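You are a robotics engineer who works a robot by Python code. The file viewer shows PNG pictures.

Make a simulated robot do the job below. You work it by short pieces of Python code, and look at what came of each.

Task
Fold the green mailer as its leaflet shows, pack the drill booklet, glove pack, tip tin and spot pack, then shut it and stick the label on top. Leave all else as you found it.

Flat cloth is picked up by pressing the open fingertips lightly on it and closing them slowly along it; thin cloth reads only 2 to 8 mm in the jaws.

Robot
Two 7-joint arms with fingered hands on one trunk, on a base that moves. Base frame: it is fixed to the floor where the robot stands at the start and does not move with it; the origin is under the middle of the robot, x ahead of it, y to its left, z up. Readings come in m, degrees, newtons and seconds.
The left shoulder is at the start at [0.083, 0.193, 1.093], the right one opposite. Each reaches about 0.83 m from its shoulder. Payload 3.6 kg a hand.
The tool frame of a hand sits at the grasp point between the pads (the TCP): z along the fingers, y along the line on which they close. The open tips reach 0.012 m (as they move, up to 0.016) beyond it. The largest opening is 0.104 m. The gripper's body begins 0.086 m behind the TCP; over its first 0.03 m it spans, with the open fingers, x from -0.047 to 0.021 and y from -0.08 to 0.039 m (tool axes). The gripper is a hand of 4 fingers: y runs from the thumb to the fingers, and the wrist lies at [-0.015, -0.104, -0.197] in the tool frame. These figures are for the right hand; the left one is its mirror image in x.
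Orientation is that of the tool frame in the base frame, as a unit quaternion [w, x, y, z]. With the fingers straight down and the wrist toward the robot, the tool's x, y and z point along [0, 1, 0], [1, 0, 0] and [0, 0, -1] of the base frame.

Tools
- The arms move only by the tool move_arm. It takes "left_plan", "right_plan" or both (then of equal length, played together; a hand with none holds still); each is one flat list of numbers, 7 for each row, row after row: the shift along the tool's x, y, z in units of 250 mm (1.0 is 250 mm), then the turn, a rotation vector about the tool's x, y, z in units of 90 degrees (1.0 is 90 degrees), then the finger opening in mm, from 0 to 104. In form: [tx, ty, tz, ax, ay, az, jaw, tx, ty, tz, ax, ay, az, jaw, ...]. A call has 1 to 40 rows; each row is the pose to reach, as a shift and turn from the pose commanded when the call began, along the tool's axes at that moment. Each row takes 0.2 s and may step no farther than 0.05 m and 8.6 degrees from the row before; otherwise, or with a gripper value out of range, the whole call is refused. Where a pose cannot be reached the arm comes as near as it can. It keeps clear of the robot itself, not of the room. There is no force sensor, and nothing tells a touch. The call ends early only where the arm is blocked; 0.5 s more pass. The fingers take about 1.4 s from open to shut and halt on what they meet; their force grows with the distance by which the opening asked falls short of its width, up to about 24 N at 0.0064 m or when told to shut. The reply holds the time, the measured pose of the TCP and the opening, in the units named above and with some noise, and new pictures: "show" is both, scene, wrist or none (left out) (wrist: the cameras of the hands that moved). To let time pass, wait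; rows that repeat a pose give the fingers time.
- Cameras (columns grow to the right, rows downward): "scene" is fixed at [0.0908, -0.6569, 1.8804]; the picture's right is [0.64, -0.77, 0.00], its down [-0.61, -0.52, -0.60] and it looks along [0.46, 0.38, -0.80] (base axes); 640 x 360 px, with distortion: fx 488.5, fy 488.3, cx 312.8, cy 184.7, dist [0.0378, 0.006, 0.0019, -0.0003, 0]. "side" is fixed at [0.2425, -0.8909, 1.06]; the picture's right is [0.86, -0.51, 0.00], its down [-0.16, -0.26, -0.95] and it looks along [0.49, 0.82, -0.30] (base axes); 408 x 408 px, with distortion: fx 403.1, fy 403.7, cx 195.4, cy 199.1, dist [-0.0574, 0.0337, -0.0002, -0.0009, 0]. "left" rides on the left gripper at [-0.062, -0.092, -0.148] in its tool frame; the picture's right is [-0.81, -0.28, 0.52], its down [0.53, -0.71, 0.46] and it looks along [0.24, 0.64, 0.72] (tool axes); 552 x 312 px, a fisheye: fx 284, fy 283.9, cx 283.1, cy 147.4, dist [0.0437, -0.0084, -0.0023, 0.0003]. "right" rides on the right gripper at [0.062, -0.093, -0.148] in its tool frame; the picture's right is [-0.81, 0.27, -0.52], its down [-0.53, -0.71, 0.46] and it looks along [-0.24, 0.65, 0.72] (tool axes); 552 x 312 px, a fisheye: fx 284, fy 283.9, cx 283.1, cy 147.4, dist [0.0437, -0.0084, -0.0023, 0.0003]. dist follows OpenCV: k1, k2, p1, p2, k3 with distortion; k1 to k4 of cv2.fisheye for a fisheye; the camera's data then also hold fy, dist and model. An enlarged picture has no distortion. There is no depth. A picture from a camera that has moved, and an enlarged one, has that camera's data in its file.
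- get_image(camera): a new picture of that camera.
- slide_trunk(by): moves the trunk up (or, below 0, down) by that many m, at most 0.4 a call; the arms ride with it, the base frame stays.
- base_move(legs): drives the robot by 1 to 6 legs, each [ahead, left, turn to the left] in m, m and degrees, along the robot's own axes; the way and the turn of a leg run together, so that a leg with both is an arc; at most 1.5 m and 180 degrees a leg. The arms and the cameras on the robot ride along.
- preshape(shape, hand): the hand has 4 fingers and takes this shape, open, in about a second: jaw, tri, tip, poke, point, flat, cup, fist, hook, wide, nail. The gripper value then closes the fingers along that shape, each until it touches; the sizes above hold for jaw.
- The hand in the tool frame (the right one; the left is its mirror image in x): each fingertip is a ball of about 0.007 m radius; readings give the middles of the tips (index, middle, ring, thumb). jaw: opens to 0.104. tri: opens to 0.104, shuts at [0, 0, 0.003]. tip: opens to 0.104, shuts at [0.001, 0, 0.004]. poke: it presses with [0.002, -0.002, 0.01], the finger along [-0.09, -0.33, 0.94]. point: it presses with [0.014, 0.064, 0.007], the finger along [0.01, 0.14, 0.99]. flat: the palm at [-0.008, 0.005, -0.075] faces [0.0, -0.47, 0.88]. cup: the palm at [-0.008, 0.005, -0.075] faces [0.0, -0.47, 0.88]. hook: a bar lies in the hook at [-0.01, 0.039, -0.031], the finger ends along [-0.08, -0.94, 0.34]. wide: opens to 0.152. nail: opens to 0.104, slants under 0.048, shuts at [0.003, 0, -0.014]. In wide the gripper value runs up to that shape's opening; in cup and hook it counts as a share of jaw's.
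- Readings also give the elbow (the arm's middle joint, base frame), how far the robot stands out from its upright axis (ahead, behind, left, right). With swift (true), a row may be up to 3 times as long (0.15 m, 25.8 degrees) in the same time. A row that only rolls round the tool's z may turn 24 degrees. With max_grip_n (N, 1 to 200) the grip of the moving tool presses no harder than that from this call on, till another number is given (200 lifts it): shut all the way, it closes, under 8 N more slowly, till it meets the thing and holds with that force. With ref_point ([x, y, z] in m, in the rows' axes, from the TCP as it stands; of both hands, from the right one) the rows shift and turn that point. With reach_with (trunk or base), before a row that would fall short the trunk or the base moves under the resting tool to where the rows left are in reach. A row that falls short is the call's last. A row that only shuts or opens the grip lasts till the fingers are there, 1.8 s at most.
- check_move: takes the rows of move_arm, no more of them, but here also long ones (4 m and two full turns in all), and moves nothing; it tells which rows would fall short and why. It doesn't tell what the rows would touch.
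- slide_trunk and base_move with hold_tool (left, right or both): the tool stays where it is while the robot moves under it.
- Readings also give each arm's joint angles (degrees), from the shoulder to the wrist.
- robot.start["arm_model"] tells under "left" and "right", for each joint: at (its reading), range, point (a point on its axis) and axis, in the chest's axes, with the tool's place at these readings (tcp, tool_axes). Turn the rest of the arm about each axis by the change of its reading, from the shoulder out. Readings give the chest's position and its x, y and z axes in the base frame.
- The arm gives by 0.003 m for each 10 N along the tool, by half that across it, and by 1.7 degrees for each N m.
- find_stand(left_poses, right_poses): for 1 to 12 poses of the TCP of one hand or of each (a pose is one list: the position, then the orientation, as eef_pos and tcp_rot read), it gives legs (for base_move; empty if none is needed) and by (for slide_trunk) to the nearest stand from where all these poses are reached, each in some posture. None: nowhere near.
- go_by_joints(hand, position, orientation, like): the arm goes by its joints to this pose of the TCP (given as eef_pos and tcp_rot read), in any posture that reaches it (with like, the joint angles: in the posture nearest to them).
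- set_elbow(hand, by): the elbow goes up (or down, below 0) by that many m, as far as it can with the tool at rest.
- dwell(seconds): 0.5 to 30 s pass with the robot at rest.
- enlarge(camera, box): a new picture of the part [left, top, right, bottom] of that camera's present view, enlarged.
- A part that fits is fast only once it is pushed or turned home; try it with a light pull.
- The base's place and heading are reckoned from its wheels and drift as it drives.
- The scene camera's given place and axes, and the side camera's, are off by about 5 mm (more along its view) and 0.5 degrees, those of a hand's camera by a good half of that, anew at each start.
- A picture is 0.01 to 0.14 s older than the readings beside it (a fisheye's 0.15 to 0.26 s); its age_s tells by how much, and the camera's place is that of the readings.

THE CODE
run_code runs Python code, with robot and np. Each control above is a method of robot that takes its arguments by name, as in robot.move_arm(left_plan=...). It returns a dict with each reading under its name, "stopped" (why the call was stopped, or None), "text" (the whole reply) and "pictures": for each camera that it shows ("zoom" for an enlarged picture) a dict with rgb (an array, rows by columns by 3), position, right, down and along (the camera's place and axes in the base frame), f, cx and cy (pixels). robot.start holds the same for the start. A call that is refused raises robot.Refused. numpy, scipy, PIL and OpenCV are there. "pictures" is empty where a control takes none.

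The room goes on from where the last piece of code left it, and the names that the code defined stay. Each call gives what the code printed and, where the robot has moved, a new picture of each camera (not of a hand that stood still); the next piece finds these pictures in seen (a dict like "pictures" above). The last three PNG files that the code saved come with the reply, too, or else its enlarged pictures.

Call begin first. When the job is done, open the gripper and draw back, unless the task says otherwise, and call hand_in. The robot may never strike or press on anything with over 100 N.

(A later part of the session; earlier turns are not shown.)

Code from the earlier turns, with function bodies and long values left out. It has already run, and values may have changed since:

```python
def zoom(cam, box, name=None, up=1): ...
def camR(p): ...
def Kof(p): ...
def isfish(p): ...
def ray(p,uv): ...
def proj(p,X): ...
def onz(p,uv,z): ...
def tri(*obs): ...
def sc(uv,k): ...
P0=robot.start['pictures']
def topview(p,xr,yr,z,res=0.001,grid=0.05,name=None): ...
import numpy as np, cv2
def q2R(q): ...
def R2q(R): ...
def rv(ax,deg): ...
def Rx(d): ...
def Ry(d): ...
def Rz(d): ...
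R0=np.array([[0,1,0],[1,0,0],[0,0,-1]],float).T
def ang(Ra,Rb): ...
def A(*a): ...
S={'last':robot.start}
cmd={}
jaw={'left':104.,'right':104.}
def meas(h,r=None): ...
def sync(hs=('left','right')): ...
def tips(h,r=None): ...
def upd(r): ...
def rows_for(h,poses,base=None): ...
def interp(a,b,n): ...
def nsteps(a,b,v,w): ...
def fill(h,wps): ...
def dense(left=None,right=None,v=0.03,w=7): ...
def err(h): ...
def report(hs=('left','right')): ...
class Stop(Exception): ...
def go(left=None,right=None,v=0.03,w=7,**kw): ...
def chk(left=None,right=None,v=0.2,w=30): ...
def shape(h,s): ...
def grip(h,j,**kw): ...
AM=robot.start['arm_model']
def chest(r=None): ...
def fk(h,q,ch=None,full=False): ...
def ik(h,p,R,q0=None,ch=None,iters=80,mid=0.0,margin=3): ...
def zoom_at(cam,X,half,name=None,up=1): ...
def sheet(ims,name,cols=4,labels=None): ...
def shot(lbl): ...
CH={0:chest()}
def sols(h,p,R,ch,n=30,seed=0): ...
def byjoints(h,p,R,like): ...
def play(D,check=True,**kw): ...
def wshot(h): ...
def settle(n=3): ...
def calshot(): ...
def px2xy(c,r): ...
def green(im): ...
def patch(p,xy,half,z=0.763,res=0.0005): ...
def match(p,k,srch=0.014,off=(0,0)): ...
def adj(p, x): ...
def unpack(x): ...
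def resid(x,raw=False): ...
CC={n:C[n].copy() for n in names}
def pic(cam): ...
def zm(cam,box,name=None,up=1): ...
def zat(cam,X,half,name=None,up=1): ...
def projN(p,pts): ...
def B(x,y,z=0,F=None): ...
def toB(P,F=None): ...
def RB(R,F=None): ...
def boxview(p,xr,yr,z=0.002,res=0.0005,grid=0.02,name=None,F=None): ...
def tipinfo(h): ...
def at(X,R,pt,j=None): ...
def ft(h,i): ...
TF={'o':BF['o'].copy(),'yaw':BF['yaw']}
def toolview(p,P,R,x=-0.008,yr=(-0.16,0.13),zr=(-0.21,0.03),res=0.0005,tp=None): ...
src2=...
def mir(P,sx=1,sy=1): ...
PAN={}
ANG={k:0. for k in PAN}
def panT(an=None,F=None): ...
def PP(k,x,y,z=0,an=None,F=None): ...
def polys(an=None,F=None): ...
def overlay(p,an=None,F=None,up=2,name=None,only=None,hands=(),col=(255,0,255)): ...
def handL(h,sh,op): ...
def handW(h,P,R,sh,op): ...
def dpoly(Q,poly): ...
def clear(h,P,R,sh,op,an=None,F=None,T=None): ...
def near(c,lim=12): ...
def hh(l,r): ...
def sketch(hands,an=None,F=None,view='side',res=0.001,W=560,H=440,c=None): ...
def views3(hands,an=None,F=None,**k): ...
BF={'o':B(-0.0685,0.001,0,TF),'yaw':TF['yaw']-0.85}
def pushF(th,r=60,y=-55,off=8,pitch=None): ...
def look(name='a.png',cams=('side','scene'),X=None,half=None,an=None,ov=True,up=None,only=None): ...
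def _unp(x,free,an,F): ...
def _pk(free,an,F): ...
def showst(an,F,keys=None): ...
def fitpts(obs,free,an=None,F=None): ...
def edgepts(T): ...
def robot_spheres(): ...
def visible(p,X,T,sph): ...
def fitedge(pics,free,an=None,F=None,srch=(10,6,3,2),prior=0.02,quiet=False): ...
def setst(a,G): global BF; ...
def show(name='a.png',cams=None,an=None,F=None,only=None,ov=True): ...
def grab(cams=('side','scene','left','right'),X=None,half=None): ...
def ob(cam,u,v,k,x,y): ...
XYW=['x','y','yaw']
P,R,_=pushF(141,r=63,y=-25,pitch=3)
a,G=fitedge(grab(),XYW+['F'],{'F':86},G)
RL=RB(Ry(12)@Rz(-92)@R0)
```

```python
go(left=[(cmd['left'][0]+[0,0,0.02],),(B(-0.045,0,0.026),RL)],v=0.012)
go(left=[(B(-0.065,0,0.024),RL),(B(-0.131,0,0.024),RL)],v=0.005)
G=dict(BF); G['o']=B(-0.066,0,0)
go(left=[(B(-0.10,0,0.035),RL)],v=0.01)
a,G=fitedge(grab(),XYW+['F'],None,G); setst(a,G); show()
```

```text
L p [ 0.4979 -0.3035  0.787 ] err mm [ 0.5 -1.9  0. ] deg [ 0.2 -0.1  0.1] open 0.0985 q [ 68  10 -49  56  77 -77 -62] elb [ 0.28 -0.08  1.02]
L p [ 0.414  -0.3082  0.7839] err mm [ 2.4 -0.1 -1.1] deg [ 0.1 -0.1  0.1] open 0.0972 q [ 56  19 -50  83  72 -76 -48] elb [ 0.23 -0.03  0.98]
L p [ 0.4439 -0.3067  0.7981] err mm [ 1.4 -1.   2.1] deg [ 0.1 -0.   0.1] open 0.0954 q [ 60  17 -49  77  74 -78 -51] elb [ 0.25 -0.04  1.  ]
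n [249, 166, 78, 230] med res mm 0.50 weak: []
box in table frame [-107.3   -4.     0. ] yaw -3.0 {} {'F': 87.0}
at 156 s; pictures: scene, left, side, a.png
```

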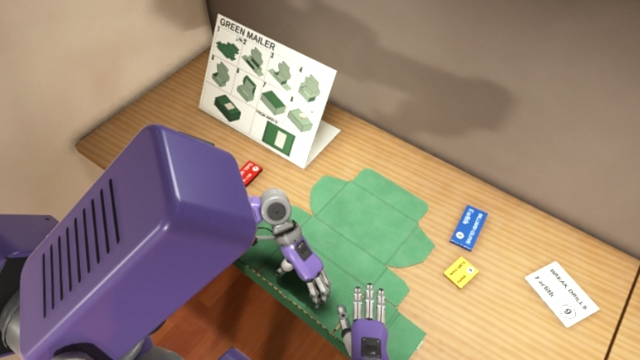

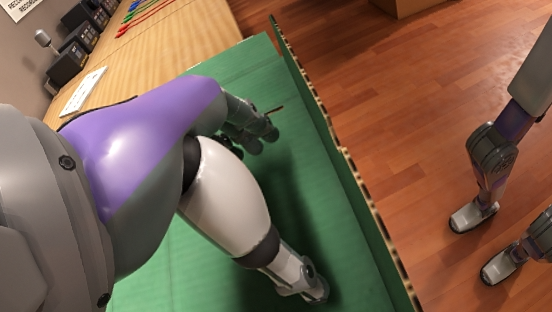

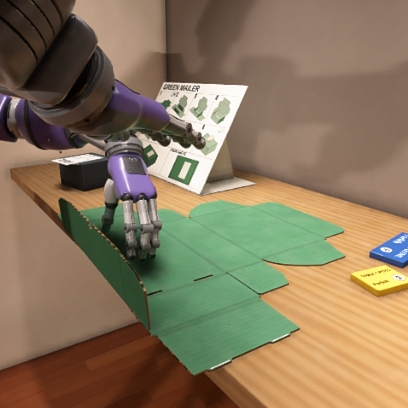

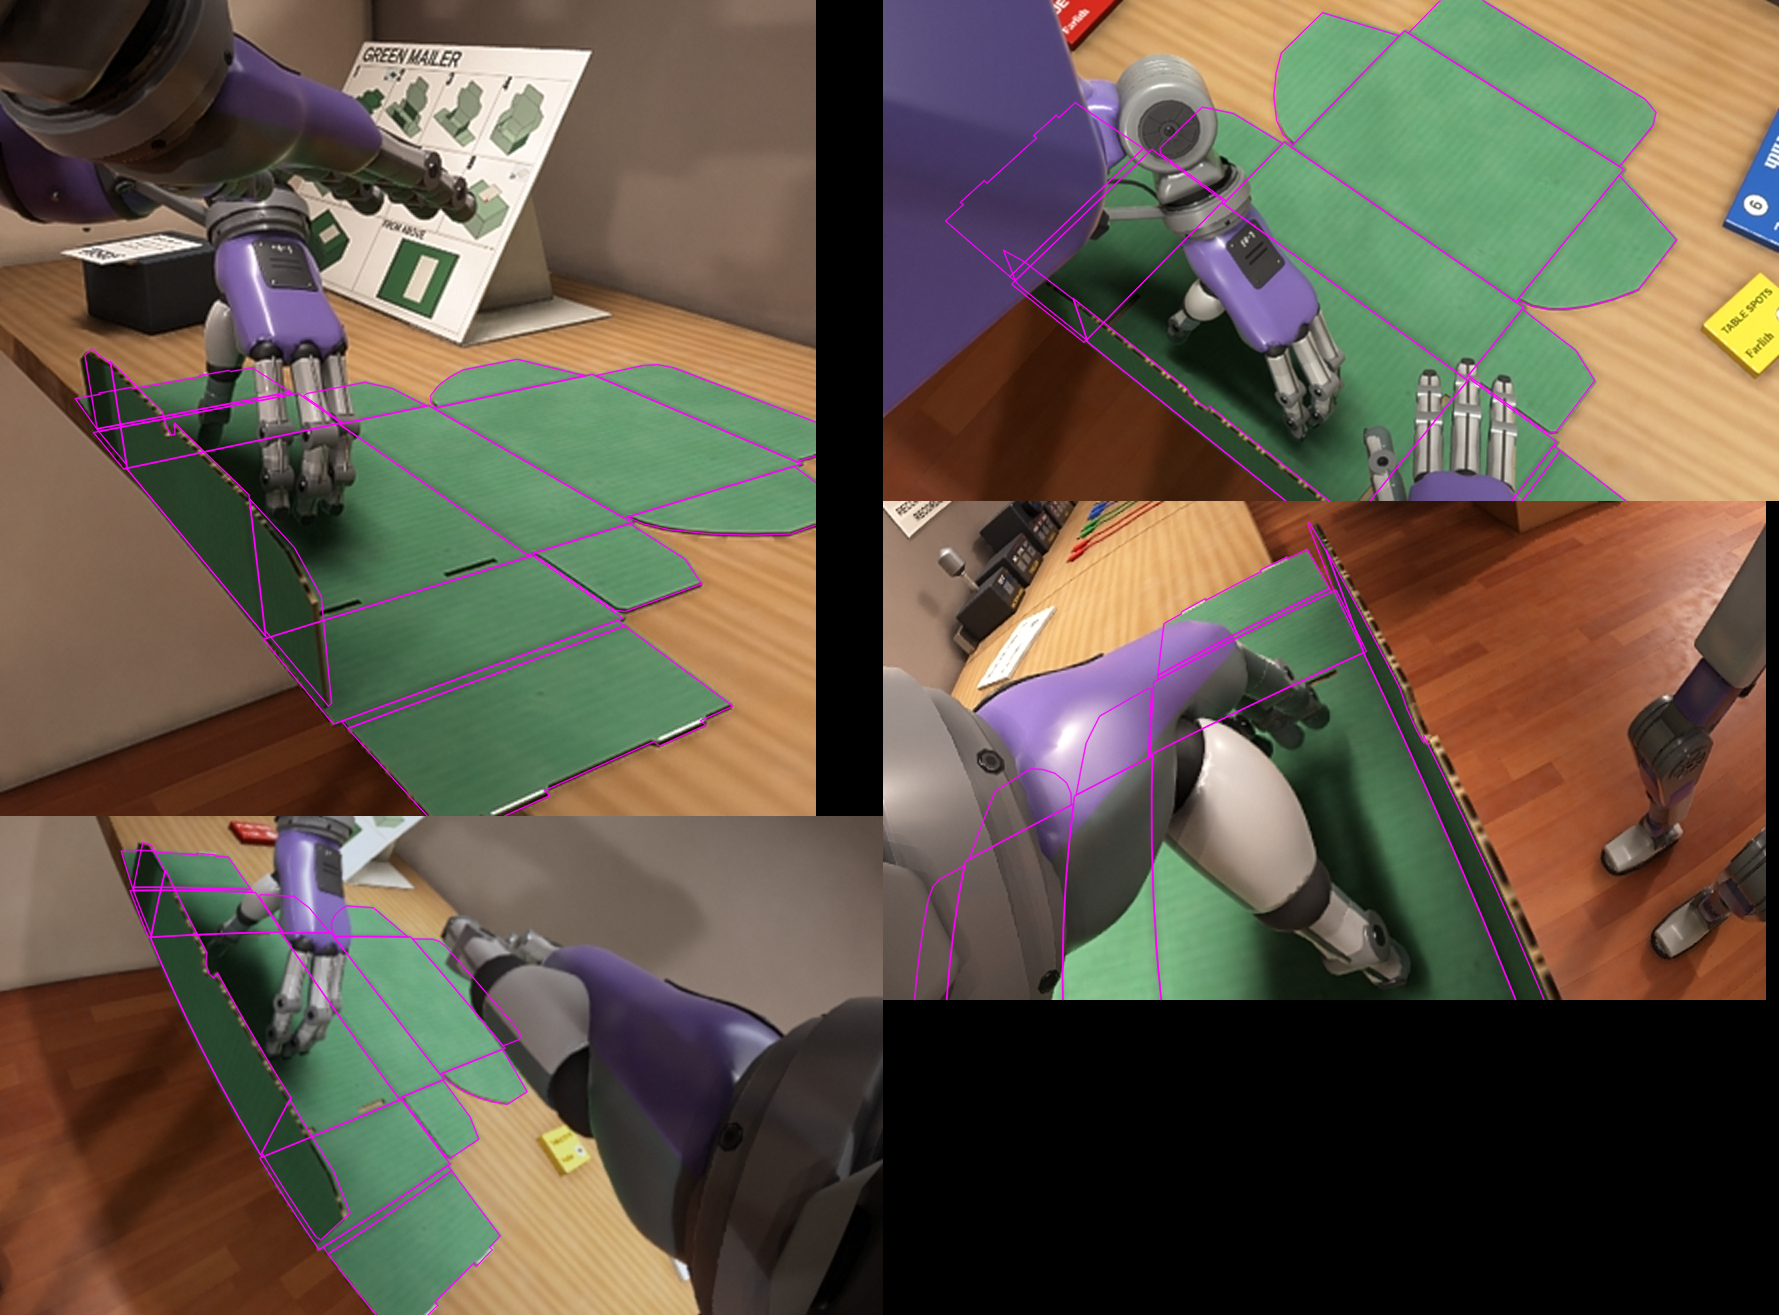

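```python
RL=RB(Ry(12)@Rz(-88)@R0)
go(left=[(B(-0.055,0,0.024),RL),(B(-0.073,0,0.024),RL),(B(-0.05,0,0.035),RL)],v=0.005)
go(left=[(B(-0.04,0.0,0.11),RL),(B(-0.03,0.18,0.16),RB(Rz(-25)@R0))],v=0.025)
G=dict(BF); G['o']=B(-0.010,0,0)
a,G=fitedge(grab(),XYW+['F'],None,G); setst(a,G)
def chestat(bx,by,hd,t):
    ts=[0,0.1,0.2]; c=np.array([[np.interp(t,ts,[CH[k][0][i] for k in ts]) for i in range(3)]])[0]-[0.0019,-0.0029,0]
    pit=np.interp(t,ts,[33.05,26.13,10.1]); return A(bx,by,0)+Rz(hd)@c,Rz(hd)@Ry(pit)
def margin(h,q):
    rg=np.array(AM[h]['range']); return np.minimum(q-rg[:,0],rg[:,1]-q).min()
def contactpose(h,sh,op,R,X,n,which=('i2','m2','r2')):
    # put the fingertip that leads along -n onto X (X on the surface, n its outward normal)
    Cc,rr,nm=handL(h,sh,op); idx=[np.where(nm==w)[0][-1] for w in which]; d=(Cc[idx]@R.T)@n; i=idx[int(d.argmin())]
    return X+n*(rr[i])-R@Cc[i],nm[i]
def clear2(h,P,R,sh,op,T,skip=('i2','m2','r2')):
    Cc,rr,nm=handW(h,P,R,sh,op); m=~np.isin(nm,skip); Cc,rr,nm=Cc[m],rr[m],nm[m]; best=(1e9,)
    for k in PAN:
        d=dpoly((Cc-T[k][1])@T[k][0],PAN[k][3])-rr-0.001; i=d.argmin(); best=min(best,(round(d[i]*1000,1),k,str(nm[i])))
    Q=toB(Cc,TF); d=np.hypot(np.maximum(0,-0.162-Q[:,0]),np.maximum(Q[:,2],np.maximum(0,-0.03-Q[:,2])))-rr; i=d.argmin()
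    return min(best,(round(d[i]*1000,1),'table',str(nm[i])))
chB=chestat(0.09,-0.40,18,0.08)
for sh,op in (('flat',0),('jaw',0),('jaw',104),('point',0)):
  for th in (45,60,90,135):
    T=panT({'K':th}); X=PP('K',80.5+66,-95,-1,{'K':th}); n=-T['K'][0][:,2]; res=[]
    for yaw in (70,90,110):
      for pit in (-45,-30,-15,0):
        for roll in (0,25,50,75,100):
            R=RB(Rz(yaw-90)@Ry(roll)@Rz(90)@Ry(pit)@R0); P,w=contactpose('right',sh,op,R,X,n,('i2',) if sh=='point' else ('i2','m2','r2'))
            c=clear2('right',P,R,sh,op,T)
            if c[0]>1:
                q,e=ik('right',P,R,[60,40,-50,70,60,-60,0],chB,iters=40)
                if e<2e-3: res.append((c[0],yaw,pit,roll,str(w),c[1:],int(margin('right',q))))
    res.sort(reverse=True); print(sh,op,th,len(res),res[:3])
```

```text
L p [ 0.4335 -0.3071  0.7975] err mm [-0.2 -0.6  1.5] deg [ 0.  -0.3  0.4] open 0.0959 q [ 59  18 -50  80  73 -78 -48] elb [ 0.25 -0.04  0.99]
L p [ 0.4525 -0.1278  0.924 ] err mm [ 1.5 -1.6  3. ] deg [-0.2 -0.1  0.3] open 0.0959 q [ 45  47 -28 125  45 -76  19] elb [0.15 0.1  1.03]
n [273, 191, 230, 273] med res mm 0.45 weak: []
box in table frame [-108.5   -4.1    0. ] yaw -3.1 {} {'F': 84.3}
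flat 0 45 0 []
flat 0 60 1 [(np.float64(3.0), 90, -15, 50, 'i2', ('K', 'i1'), 12)]
flat 0 90 8 [(np.float64(8.3), 110, -45, 100, 'r2', ('K', 'r1'), 10), (np.float64(8.3), 90, -15, 75, 'i2', ('dR', 't2'), 3), (np.float64(6.9), 90, -30, 100, 'r2', ('K', 'r1'), 15)]
flat 0 135 29 [(np.float64(16.1), 110, 0, 50, 'm2', ('K', 'm1'), 3), (np.float64(15.5), 110, 0, 25, 'i2', ('K', 'i1'), 19), (np.float64(13.9), 90, 0, 50, 'r2', ('K', 'r1'), 18)]
jaw 0 45 0 []
jaw 0 60 3 [(np.float64(3.1), 90, -15, 50, 'i2', ('lid', 'i1'), 15), (np.float64(2.5), 90, -30, 50, 'i2', ('K', 't2'), 24), (np.float64(1.6), 90, -45, 50, 'i2', ('K', 't2'), 32)]
jaw 0 90 9 [(np.float64(4.9), 110, -15, 50, 'i2', ('K', 't2'), 3), (np.float64(4.8), 110, -30, 25, 'i2', ('lid', 'i1'), 22), (np.float64(3.9), 90, 0, 25, 'i2', ('lid', 'i1'), 30)]
jaw 0 135 23 [(np.float64(9.5), 110, -30, 75, 'r2', ('lid', 't2'), 6), (np.float64(9.0), 70, 0, 75, 'r2', ('lid', 't2'), 21), (np.float64(8.9), 90, 0, 75, 'r2', ('K', 'r1'), 3)]
jaw 104 45 0 []
jaw 104 60 3 [(np.float64(2.6), 70, 0, 50, 'i2', ('lid', 'i1'), 24), (np.float64(1.5), 70, -30, 75, 'i2', ('eKR', 't0'), 32), (np.float64(1.2), 90, -15, 50, 'i2', ('eKR', 't2'), 12)]
jaw 104 90 15 [(np.float64(13.6), 110, -45, 100, 'm2', ('eKR', 't1'), 3), (np.float64(10.3), 90, -45, 100, 'm2', ('eKR', 't0'), 26), (np.float64(10.1), 90, 0, 50, 'i2', ('eKR', 't2'), 8)]
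jaw 104 135 29 [(np.float64(16.1), 70, 0, 50, 'm2', ('K', 'm1'), 37), (np.float64(16.0), 110, 0, 25, 'i2', ('K', 'i1'), 19), (np.float64(14.9), 90, 0, 50, 'm2', ('K', 'm1'), 16)]
point 0 45 0 []
point 0 60 1 [(np.float64(2.6), 90, -15, 50, 'i2', ('dR', 't2'), 10)]
point 0 90 16 [(np.float64(14.2), 90, 0, 50, 'i2', ('K', 'i1'), 7), (np.float64(12.6), 70, 0, 75, 'i2', ('eKR', 't2'), 7), (np.float64(11.6), 90, -15, 50, 'i2', ('eKR', 't2'), 17)]
point 0 135 23 [(np.float64(17.9), 110, 0, 50, 'i2', ('K', 'i1'), 3), (np.float64(17.8), 90, 0, 50, 'i2', ('K', 'i1'), 14), (np.float64(17.7), 110, -15, 50, 'i2', ('K', 'i1'), 4)]
at 165 s; pictures: scene, left, side, 269_zoom.png, 270_zoom.png
```

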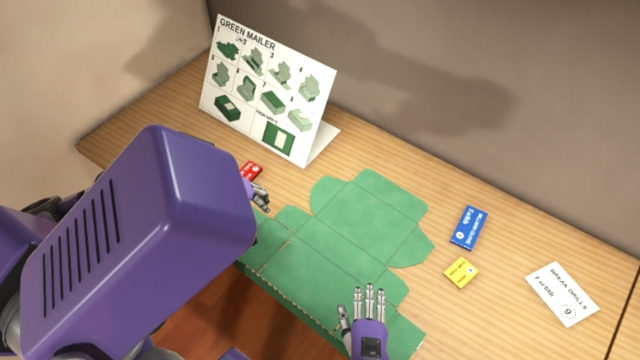

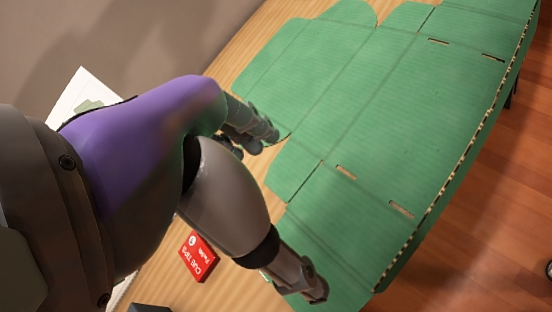

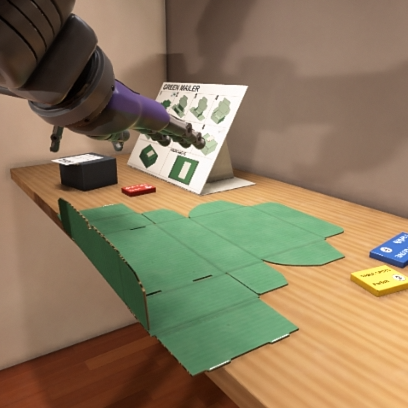

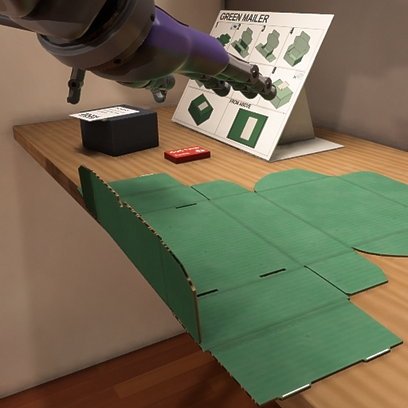

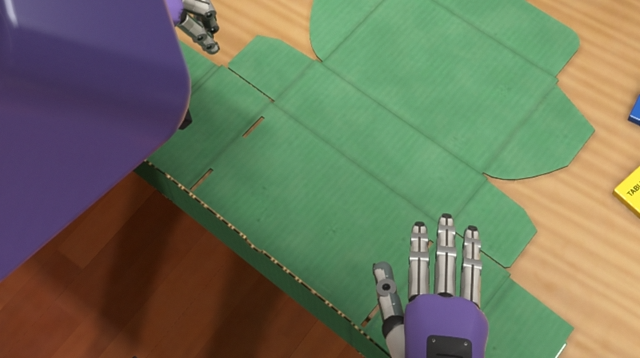

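```python
def tilted(phi,F=None):
    F=F or BF; G=dict(F); G['pitch']=phi; G['tilt']=Ry(phi)
    h=B(0.0805,0,0.0012,F); G['o']=h-Rz(F['yaw'])@Ry(phi)@A(0.0805,0,0.0012); return G
midL=A(0.010,0.104,-0.018)
def liftB(phi,x=-66,y=10,off=8):
    G=tilted(phi); X=PP('base',x,y,-off,None,G); pt=np.interp(phi,[0,40,80],[-38,-33,-20])
    return at(X,RB(Rz(-25)@Ry(pt)@R0),midL)
for nm,(sh,op,R,X) in {'flat':('flat',0,RB(Rz(95)@Ry(-18)@R0),B(0.122,-0.06,0.002)),'jawc':('jaw',0,RB(Ry(20)@Rz(90)@Ry(-25)@R0),B(0.11,-0.07,0.002)),'jawc2':('jaw',0,RB(Ry(10)@Rz(90)@Ry(-45)@R0),B(0.115,-0.07,0.002))}.items():
    P,w=contactpose('right',sh,op,R,X,A(0,0,1),('i2','m2','r2','t2')); q,e=ik('right',P,R,[60,40,-50,70,60,-60,0],chB)
    print(nm,w,np.round(q),round(e,4),[clear2('right',P,R,sh,op,panT({'K':ph},tilted(ph)),('i2','m2','r2','t2')) for ph in (0,60,70,80)])
for ph in (0,20,40,60,75):
    P,R,_=liftB(ph); q,e=ik('left',P,R,[0,30,-30,110,0,0,0],chB,mid=0.3)
    print(ph,near(clear('left',P,R,'flat',0,{'K':ph},tilted(ph))),np.round(q),round(e,4))
```

```text
flat r2 [ 47.  48. -37.  80. 110. -59. -86.] 0.0001 [(np.float64(10.0), 'K', 'r1'), (np.float64(-11.0), 'IR', 'cam'), (np.float64(-16.8), 'IR', 'cam'), (np.float64(-12.3), 'IR', 'cam')]
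jawc r2 [ 52.  41. -35.  80. 112. -65. -64.] 0.0 [(np.float64(13.4), 'K', 'r1'), (np.float64(10.7), 'base', 't1'), (np.float64(2.4), 'IR', 'cam'), (np.float64(-19.9), 'IR', 'cam')]
jawc2 t2 [ 47.  33. -24.  67. 125. -67. -91.] 0.0 [(np.float64(11.7), 'K', 't1'), (np.float64(-3.7), 'IR', 'cam'), (np.float64(-15.3), 'IR', 'cam'), (np.float64(-16.8), 'IR', 'cam')]
0 base:-3(m1) F:-3(m1) table:4(r2) [ -1.  32. -34. 105.   4.  11.   2.] 0.0
20 base:2(m1) F:2(m1) [ -5.  35. -31. 120.   4.  -2.   4.] 0.0
40 base:2(m2) F:6(m2) [ -2.  37. -30. 131.   5. -17.   7.] 0.0
60 base:2(m2) F:8(m2) [ 10.  36. -32. 139.  10. -40.  10.] 0.0
75 base:2(m2) F:10(m2) [ 24.  34. -35. 140.  16. -55.  12.] 0.0
at 165 s; pictures: none, as the robot has not moved
```

```python
DR={'R':np.eye(3),'t':np.zeros(3),'yaw':0.}; TF0={'o':TF['o'].copy(),'yaw':TF['yaw']}
def drift(p):
    q=dict(p); q['position']=DR['R']@p['position']+DR['t']
    for k in('right','down','along'): q[k]=DR['R']@p[k]
    return q
def cal(cam,p):
    p=adj(p,CC[cam]); return drift(p) if cam in('scene','side') else p
def pic(cam): return cal(cam,robot.get_image(camera=cam)['pictures'][cam])
def zm(cam,box,name=None,up=1): return cal(cam,zoom(cam,box,name,up))
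def zat(cam,X,half,name=None,up=1):
    p=cal(cam,P0[cam]) if cam in('scene','side') else pic(cam)
    u,v=proj(p,X)[0]; H,W=p['rgb'].shape[:2]; hw=half; hh=half*H/W
    u=np.clip(u,hw,W-hw); v=np.clip(v,hh,H-hh)
    return zm(cam,[int(u-hw),int(v-hh),int(u+hw),int(v+hh)],name,up)
def applydrift(Fold,Fnew):
    global TF,BF
    dy=Fnew['yaw']-Fold['yaw']; R=Rz(dy); t=Fnew['o']-R@Fold['o']; t[2]=0
    DR['R']=R@DR['R']; DR['t']=R@DR['t']+t; DR['yaw']+=dy
    TF={'o':DR['R']@TF0['o']+DR['t'],'yaw':TF0['yaw']+DR['yaw']}
    BF=dict(BF,o=R@BF['o']+t,yaw=BF['yaw']+dy)
    print('drift step',np.round((Fnew['o']-Fold['o'])*1000,1),round(dy,2))
def rereg(cams=('left','right'),srch=(14,8,4,2)):
    a,Gf=fitedge(grab(('side','scene')),XYW,srch=(4,2))
    a,Gw=fitedge(grab(cams),XYW,None,Gf,srch=srch); applydrift(Gf,Gw)
def drive(x,y,hd):
    bx,by,bh=S['last']['robot x, y, heading']; d=Rz(-(bh+(hd-bh)/2))@A(x-bx,y-by,0)
    r=upd(robot.base_move(legs=[[float(d[0]),float(d[1]),float(hd-bh)]])); print(r['stopped'],r['robot x, y, heading']); settle(1); sync()
drive(0.09,-0.40,18)
r=upd(robot.slide_trunk(by=-0.04)); settle(1); sync(); report()
shape('right','jaw')
go(left=[(B(-0.03,0.18,0.16),RB(Rz(-25)@R0))],right=[(B(0.0,-0.2,0.16),RB(Rz(30)@R0))])
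settle(1); rereg(); a,G=fitedge(grab(),XYW+['F']); setst(a,G); show()
```

```text
None [0.0879, -0.3954, 18.2]
L p [ 0.4625 -0.0978  0.8834] err mm [0. 0. 0.] deg [0. 0. 0.] open 0.0959 q [ 47  47 -27 127  45 -78  19] elb [0.11 0.05 0.99]
R p [ 0.4981 -0.4887  0.8912] err mm [0. 0. 0.] deg [0. 0. 0.] open 0.0958 q [ 33  96 -44 144   3 -26  73] elb [ 0.32 -0.85  1.2 ]
right hand would fall short: row 1, 2, 3, 4 (row 1: joint 4 at its end (1 is at the shoulder); short by 0.009 m and 5.0 degrees; the last pose is in reach with the trunk moved by 0.05 m; with reach_with the robot looks for a place from which the rows are in reach)
left fingertips at the last pose, as now bent (base frame): [[0.501, -0.157, 0.918], [0.508, -0.141, 0.917], [0.516, -0.126, 0.921], [0.395, -0.102, 0.92]]
right fingertips at the last pose, as now bent (base frame): [[0.533, -0.469, 0.919], [0.543, -0.483, 0.917], [0.555, -0.496, 0.922], [0.435, -0.528, 0.918]]
Traceback (most recent call last):
  File "code37", line 32, in <module>
    go(left=[(B(-0.03,0.18,0.16),RB(Rz(-25)@R0))],right=[(B(0.0,-0.2,0.16),RB(Rz(30)@R0))])
    ~~^^^^^^^^^^^^^^^^^^^^^^^^^^^^^^^^^^^^^^^^^^^^^^^^^^^^^^^^^^^^^^^^^^^^^^^^^^^^^^^^^^^^^
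  File "code13", line 8, in play
    print(r['text']); raise Stop('reach')
                      ^^^^^^^^^^^^^^^^^^^
Stop: reach
at 173 s; pictures: scene, right, left, side
```

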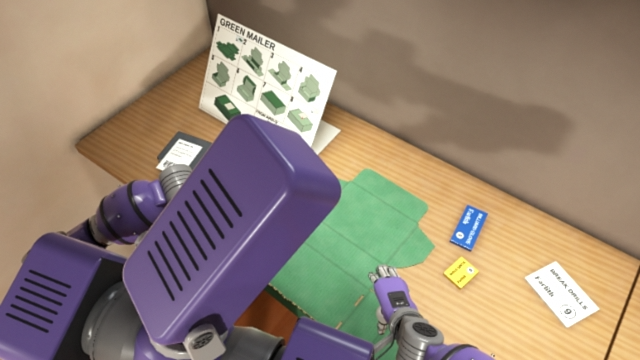

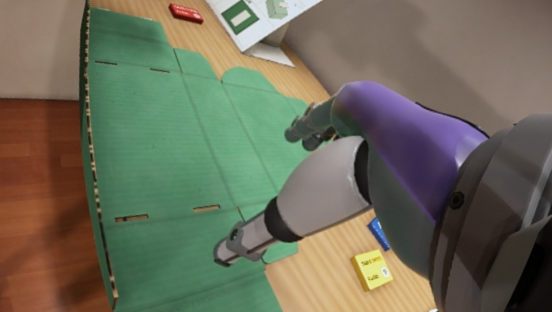

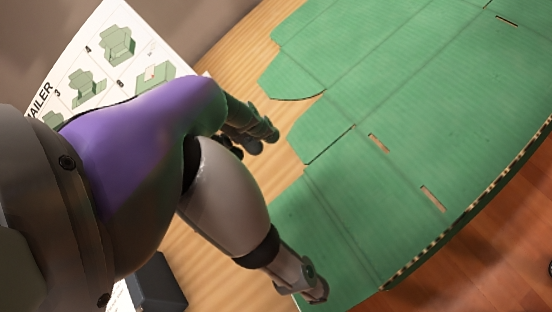

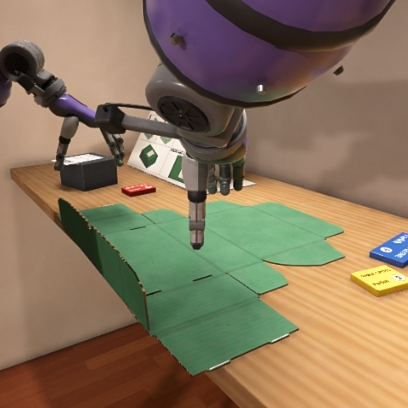

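```python
settle(2); print(S['last']['right_fingertips'])
ANG['F']=85
rereg(); a,G=fitedge(grab(),XYW+['F']); setst(a,G); show()
```

```text
[[0.0059, 0.0591, 0.0022], [-0.0109, 0.0591, 0.0039], [-0.0278, 0.0603, -0.0002], [0.0001, -0.0595, 0.0021]]
n [263, 73] med res mm 0.52 weak: []
box in table frame [-108.4   -3.7    0. ] yaw -3.1 {} {'F': 85.0}
n [146, 216] med res mm 0.47 weak: []
box in table frame [-109.6   -2.2    0. ] yaw -3.4 {} {'F': 85.0}
drift step [-1.3  1.5  0. ] -0.29
n [262, 72, 149, 215] med res mm 0.47 weak: []
box in table frame [-108.1   -3.8    0. ] yaw -3.0 {} {'F': 84.2}
at 177 s; pictures: scene, side, a.png
```

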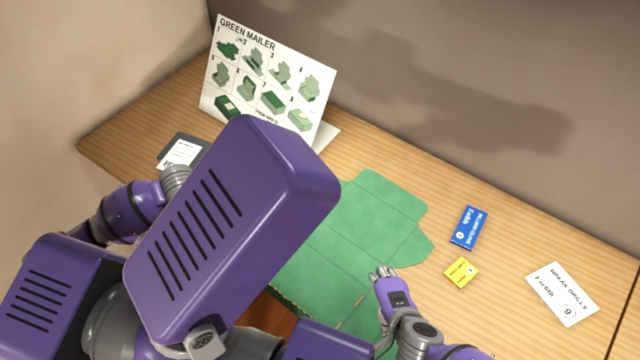

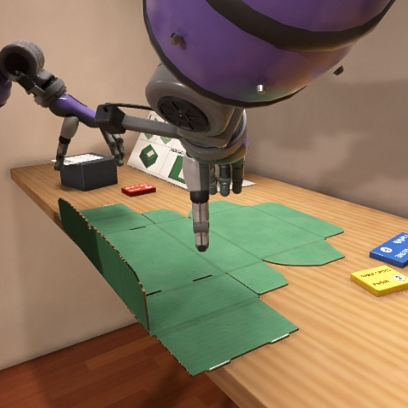

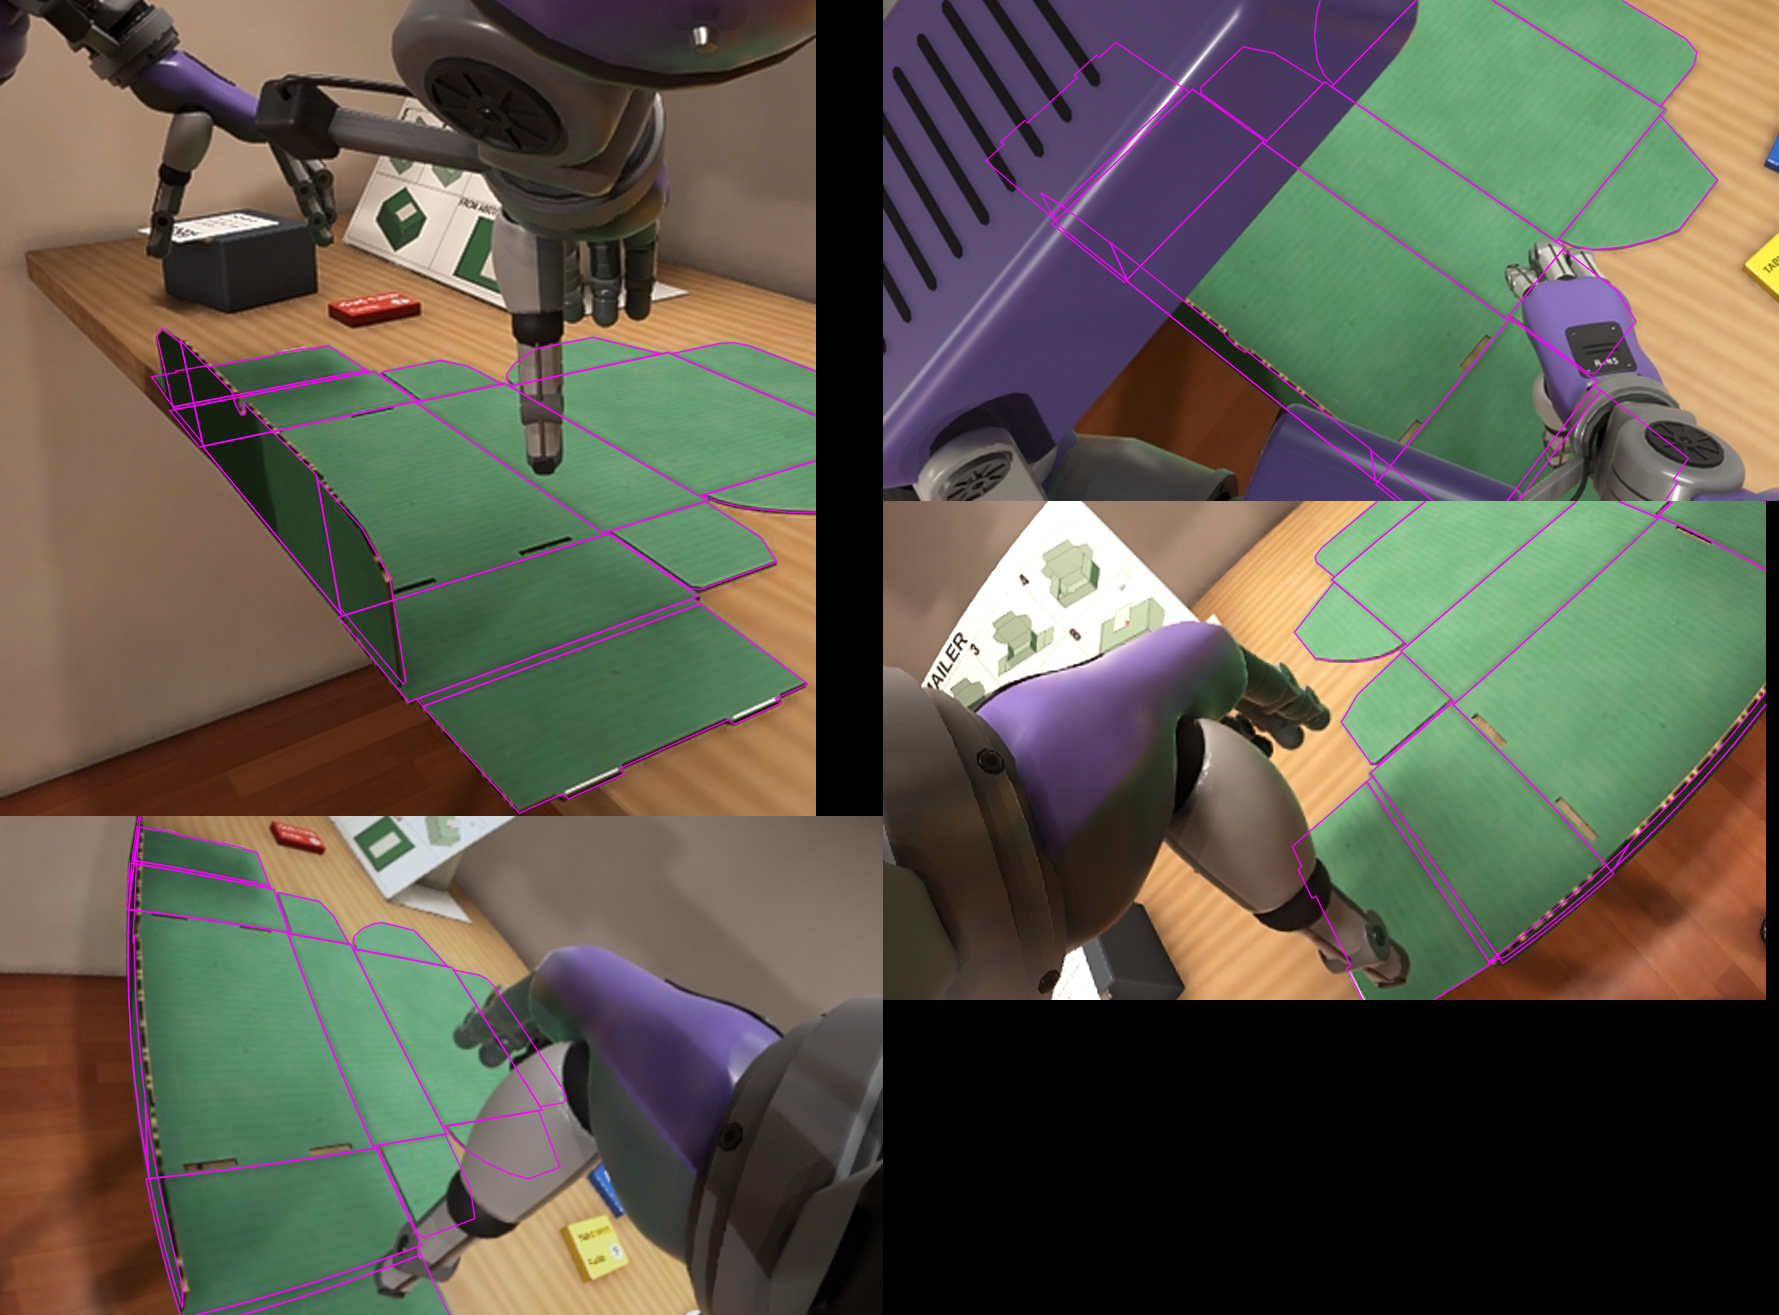

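```python
src2=src2.replace("((62,-93,-148),(25,-70,-145),19,8,'cam')","((66,-103,-159),(64,-98,-154),24,22,'cam'),((60,-98,-154),(10,-65,-140),10,9,'cam')")
_A=dict(ANG); exec(src2); ANG.update(_A); open('lib2.py','w').write(src2)
def shape(h,s):
    upd(robot.preshape(shape=s,hand=h)); jaw[h]=152. if s=='wide' else 104.; return upd(robot.dwell(seconds=0.6))
for yaw,pit in ((100,-15),(105,-15),(110,-12)):
    R=RB(Rz(yaw)@Ry(pit)@R0); P,w=contactpose('right','flat',0,R,B(0.120,-0.075,0.002),A(0,0,1)); q,e=ik('right',P,R,[60,40,-50,70,60,-60,0])
    print(w,np.round(q),round(e,4),[clear2('right',P,R,'flat',0,panT({'K':ph},tilted(ph))) for ph in (0,60,70,80)])
RH=RB(Rz(105)@Ry(-15)@R0); PH,w=contactpose('right','flat',0,RH,B(0.120,-0.075,0.002),A(0,0,1))
shape('right','flat'); shape('left','flat')
chk(right=[(cmd['right'][0]+[0.06,0,0],),(PH+[0,0,0.06],RH),(PH,RH)])
P,R,_=liftB(0,x=-105,y=-30,off=24)
chk(left=[(P+[0,0.08,0.22],R),(P,R),liftB(0,y=-30),liftB(40,y=-30),liftB(72,y=-30)])
```

```text
r2 [ 50.  48. -38.  75. 109. -65. -90.] 0.0001 [(np.float64(10.7), 'K', 'r1'), (np.float64(-8.7), 'SR', 't1'), (np.float64(-9.7), 'SR', 't1'), (np.float64(-10.6), 'SR', 't1')]
r2 [ 54.  45. -39.  68. 108. -72. -95.] 0.0 [(np.float64(10.7), 'K', 'r1'), (np.float64(-8.5), 'SR', 't2'), (np.float64(-8.3), 'SR', 't1'), (np.float64(-8.7), 'SR', 't1')]
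r2 [ 59.  43. -41.  65. 105. -76. -96.] 0.0 [(np.float64(11.4), 'K', 'r1'), (np.float64(-7.3), 'SR', 't2'), (np.float64(-7.8), 'SR', 't2'), (np.float64(-9.0), 'SR', 't2')]
every row is in reach
right fingertips at the last pose, as now bent (base frame): [[0.559, -0.384, 0.779], [0.579, -0.369, 0.772], [0.602, -0.371, 0.779], [0.544, -0.434, 0.791]]
left hand would fall short: row 1, 2, 3 (row 1: joint 4 at its end (1 is at the shoulder); short by 0.022 m and 4.0 degrees; another posture of the arm reaches the last pose; with reach_with the robot looks for a place from which the rows are in reach)
left fingertips at the last pose, as now bent (base frame): [[0.492, -0.35, 0.901], [0.511, -0.334, 0.901], [0.512, -0.31, 0.902], [0.439, -0.357, 0.908]]
at 182 s; pictures: scene, right, left, side
```

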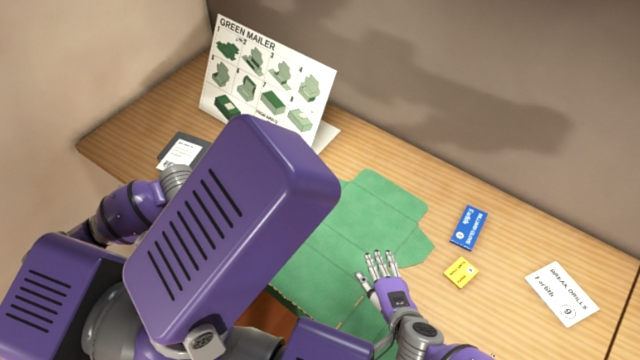

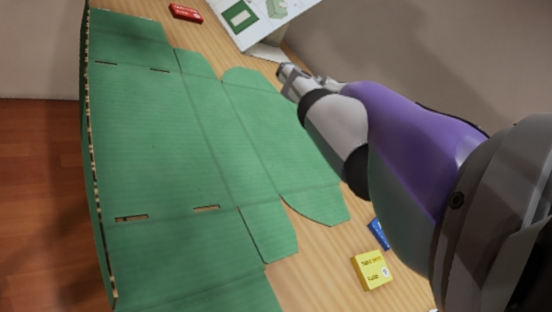

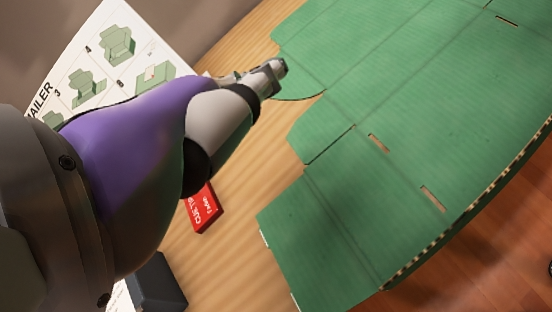

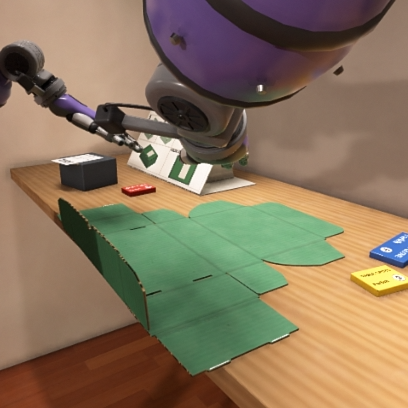

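```python
res=[]
Ts=[panT({'K':ph},tilted(ph)) for ph in (0,45,60,75)]
for yaw in (90,100,110,120):
  for pit in (-35,-25,-15,-5):
    for roll in (0,10,20,30):
        R=RB(Rz(yaw-90)@Ry(roll)@Rz(90)@Ry(pit)@R0); P,w=contactpose('right','jaw',0,R,B(0.125,-0.07,0.002),A(0,0,1),('i2','m2','r2','t2'))
        c=min(clear2('right',P,R,'jaw',0,T,('i2','m2','r2','t2')) for T in Ts)
        if c[0]>2:
            q,e=ik('right',P,R,[60,40,-50,70,60,-60,0],iters=40)
            if e<2e-3: res.append((float(c[0]),yaw,pit,roll,str(w),c[1:],int(margin('right',q))))
res.sort(reverse=True)
for r_ in res[:12]: print(r_)
P,R,_=liftB(0,x=-105,y=-30,off=24)
chk(left=[(cmd['left'][0]+[-0.12,-0.03,0.0],),(P+[0,0.12,0.12],RB(Rz(-25)@Ry(-15)@R0)),(P+[0,0.03,0],R),(P,R),liftB(0,y=-30),liftB(40,y=-30),liftB(72,y=-30)])
```

```text
(17.0, 120, -25, 0, 't2', ('K', 't1'), 26)
(17.0, 110, -25, 0, 't2', ('K', 't1'), 37)
(16.5, 120, -25, 10, 't2', ('K', 'm1'), 19)
(16.5, 110, -25, 10, 't2', ('K', 'm1'), 30)
(16.5, 100, -25, 10, 't2', ('K', 'm1'), 41)
(14.6, 120, -35, 0, 't2', ('K', 't1'), 17)
(14.6, 110, -35, 0, 't2', ('K', 't1'), 30)
(14.5, 110, -35, 10, 't2', ('K', 't1'), 24)
(14.5, 100, -35, 10, 't2', ('K', 't1'), 37)
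(14.3, 120, -15, 0, 't2', ('K', 'm1'), 32)
(14.3, 110, -15, 0, 't2', ('K', 'm1'), 41)
(14.2, 110, -35, 20, 'r2', ('K', 'r1'), 21)
left hand would fall short: row 1, 2, 3 (row 1: joint 4 at its end (1 is at the shoulder); short by 0.038 m and 0.0 degrees; another posture of the arm reaches the last pose; with reach_with the robot looks for a place from which the rows are in reach)
left fingertips at the last pose, as now bent (base frame): [[0.492, -0.35, 0.901], [0.511, -0.334, 0.901], [0.512, -0.31, 0.902], [0.439, -0.357, 0.908]]
at 182 s; pictures: scene, side
```

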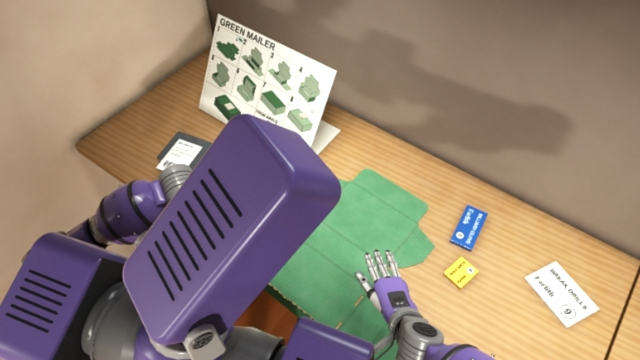

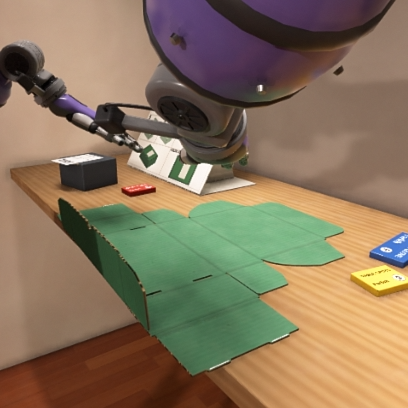

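```python
r=upd(robot.slide_trunk(by=0.05)); settle(1); sync(); report()
shape('right','jaw'); grip('right',0,quiet=True)
RH=RB(Rz(20)@Ry(3)@Rz(90)@Ry(-12)@R0); PH,w=contactpose('right','jaw',0,RH,B(0.112,-0.065,0.002),A(0,0,1),('i2','m2','r2','t2'))
print(w,[clear2('right',PH,RH,'jaw',0,T,('i2','m2','r2','t2')) for T in Ts])
chk(right=[(cmd['right'][0]+[0.06,0,0],),(PH+[0,0,0.06],RH),(PH,RH)])
P,R,_=liftB(0,x=-105,y=-30,off=24)
wl=[(B(-0.17,0.22,0.12),RB(Rz(-45)@Ry(-5)@R0)),(B(-0.21,0.15,-0.02),RB(Rz(-35)@Ry(-25)@R0)),(P+[-0.01,0.04,0],R),(P,R)]
chk(left=wl+[liftB(0,y=-30),liftB(40,y=-30),liftB(72,y=-30)])
def pathclear(h,wps,sh,op,an=None,F=None,lim=15,skip=()):
    D=dense(**{h:wps},v=0.015,w=6)[h]; T=panT(an,F); cs=[clear2(h,p,R,sh,op if op is not None else j,T,skip) for p,R,j in D]; i=min(range(len(cs)),key=lambda i:cs[i][0]); print(h,'min clearance',cs[i],'at',i,'of',len(cs)); return cs
pathclear('left',wl,'flat',0);
```

```text
L p [ 0.4631 -0.0987  0.9326] err mm [0. 0. 0.] deg [0. 0. 0.] open 0.0001 q [ 44  46 -29 124  45 -76  18] elb [0.11 0.04 1.04]
R p [ 0.4983 -0.4882  0.9409] err mm [0. 0. 0.] deg [0. 0. 0.] open 0.0001 q [ 26  92 -41 141  11 -26  64] elb [ 0.31 -0.85  1.23]
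t2 [(np.float64(12.3), 'K', 'm1'), (np.float64(12.3), 'K', 'm1'), (np.float64(12.3), 'K', 'm1'), (np.float64(2.6), 'eFR', 'cam')]
every row is in reach
right fingertips at the last pose, as now bent (base frame): [[0.584, -0.361, 0.772], [0.601, -0.353, 0.772], [0.618, -0.348, 0.774], [0.594, -0.362, 0.774]]
every row is in reach
left fingertips at the last pose, as now bent (base frame): [[0.491, -0.35, 0.903], [0.511, -0.333, 0.903], [0.511, -0.309, 0.904], [0.439, -0.357, 0.909]]
left min clearance (np.float64(14.5), 'eFL', 'r2') at 16 of 35
at 190 s; pictures: scene, right, left, side
```

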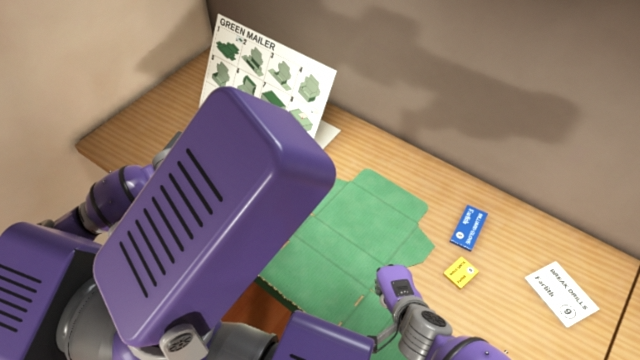

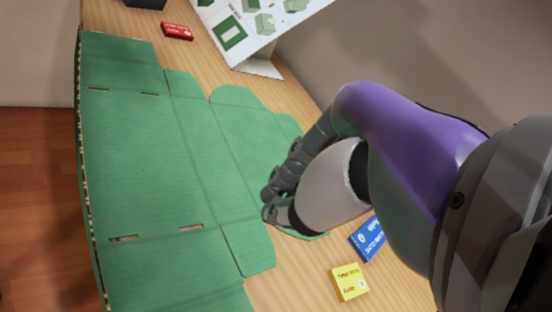

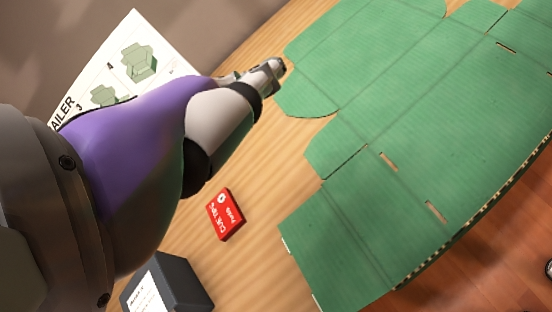

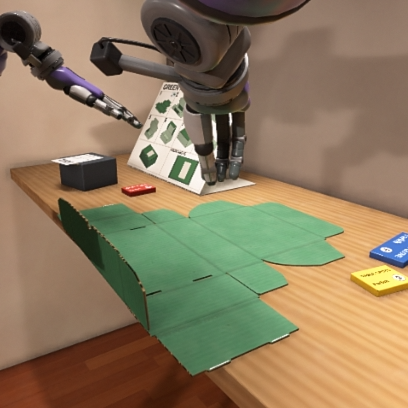

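```python
go(right=[(cmd['right'][0]+[0.06,0,0],),(PH+[0,0,0.06],RH),(PH+[0,0,0.012],RH)],v=0.025)
go(right=[(PH+[0,0,-0.0055],RH)],v=0.003); print(tipinfo('right'))
go(left=wl,v=0.025)
go(left=[liftB(0,x=-68,y=-30,off=22)],v=0.008)
grab(); show(ov=False)
```

```text
R p [ 0.5929 -0.3584  0.7864] err mm [ 1.   2.9 -0.2] deg [0.3 0.  0. ] open 0.0 q [ 64  30 -53  57 104 -71 -89] elb [ 0.43 -0.63  1.04]
R p [ 0.5926 -0.3595  0.7723] err mm [0.7 1.8 3.2] deg [0.6 0.1 0.1] open 0.0 q [ 64  29 -52  53 104 -71 -92] elb [ 0.43 -0.62  1.04]
tipsZ [ 8.6  9.3 10.6  9.8] local [ 4.   4.   3.3  2.3  2.  -0.3  0.3  1.5]
L p [ 0.3072 -0.3146  0.6634] err mm [-1.   0.4  3.4] deg [-0.3 -0.5 -0.1] open 0.0001 q [ -12    3  -10   83  121  -37 -140] elb [-0.08 -0.23  0.96]
L p [ 0.3445 -0.3167  0.6622] err mm [-0.7 -2.1  0.2] deg [-0.2 -0.4  0.1] open 0.0001 q [  -7    2  -12   81  119  -34 -136] elb [-0.05 -0.23  0.95]
at 201 s; pictures: scene, right, left, side, a.png
```

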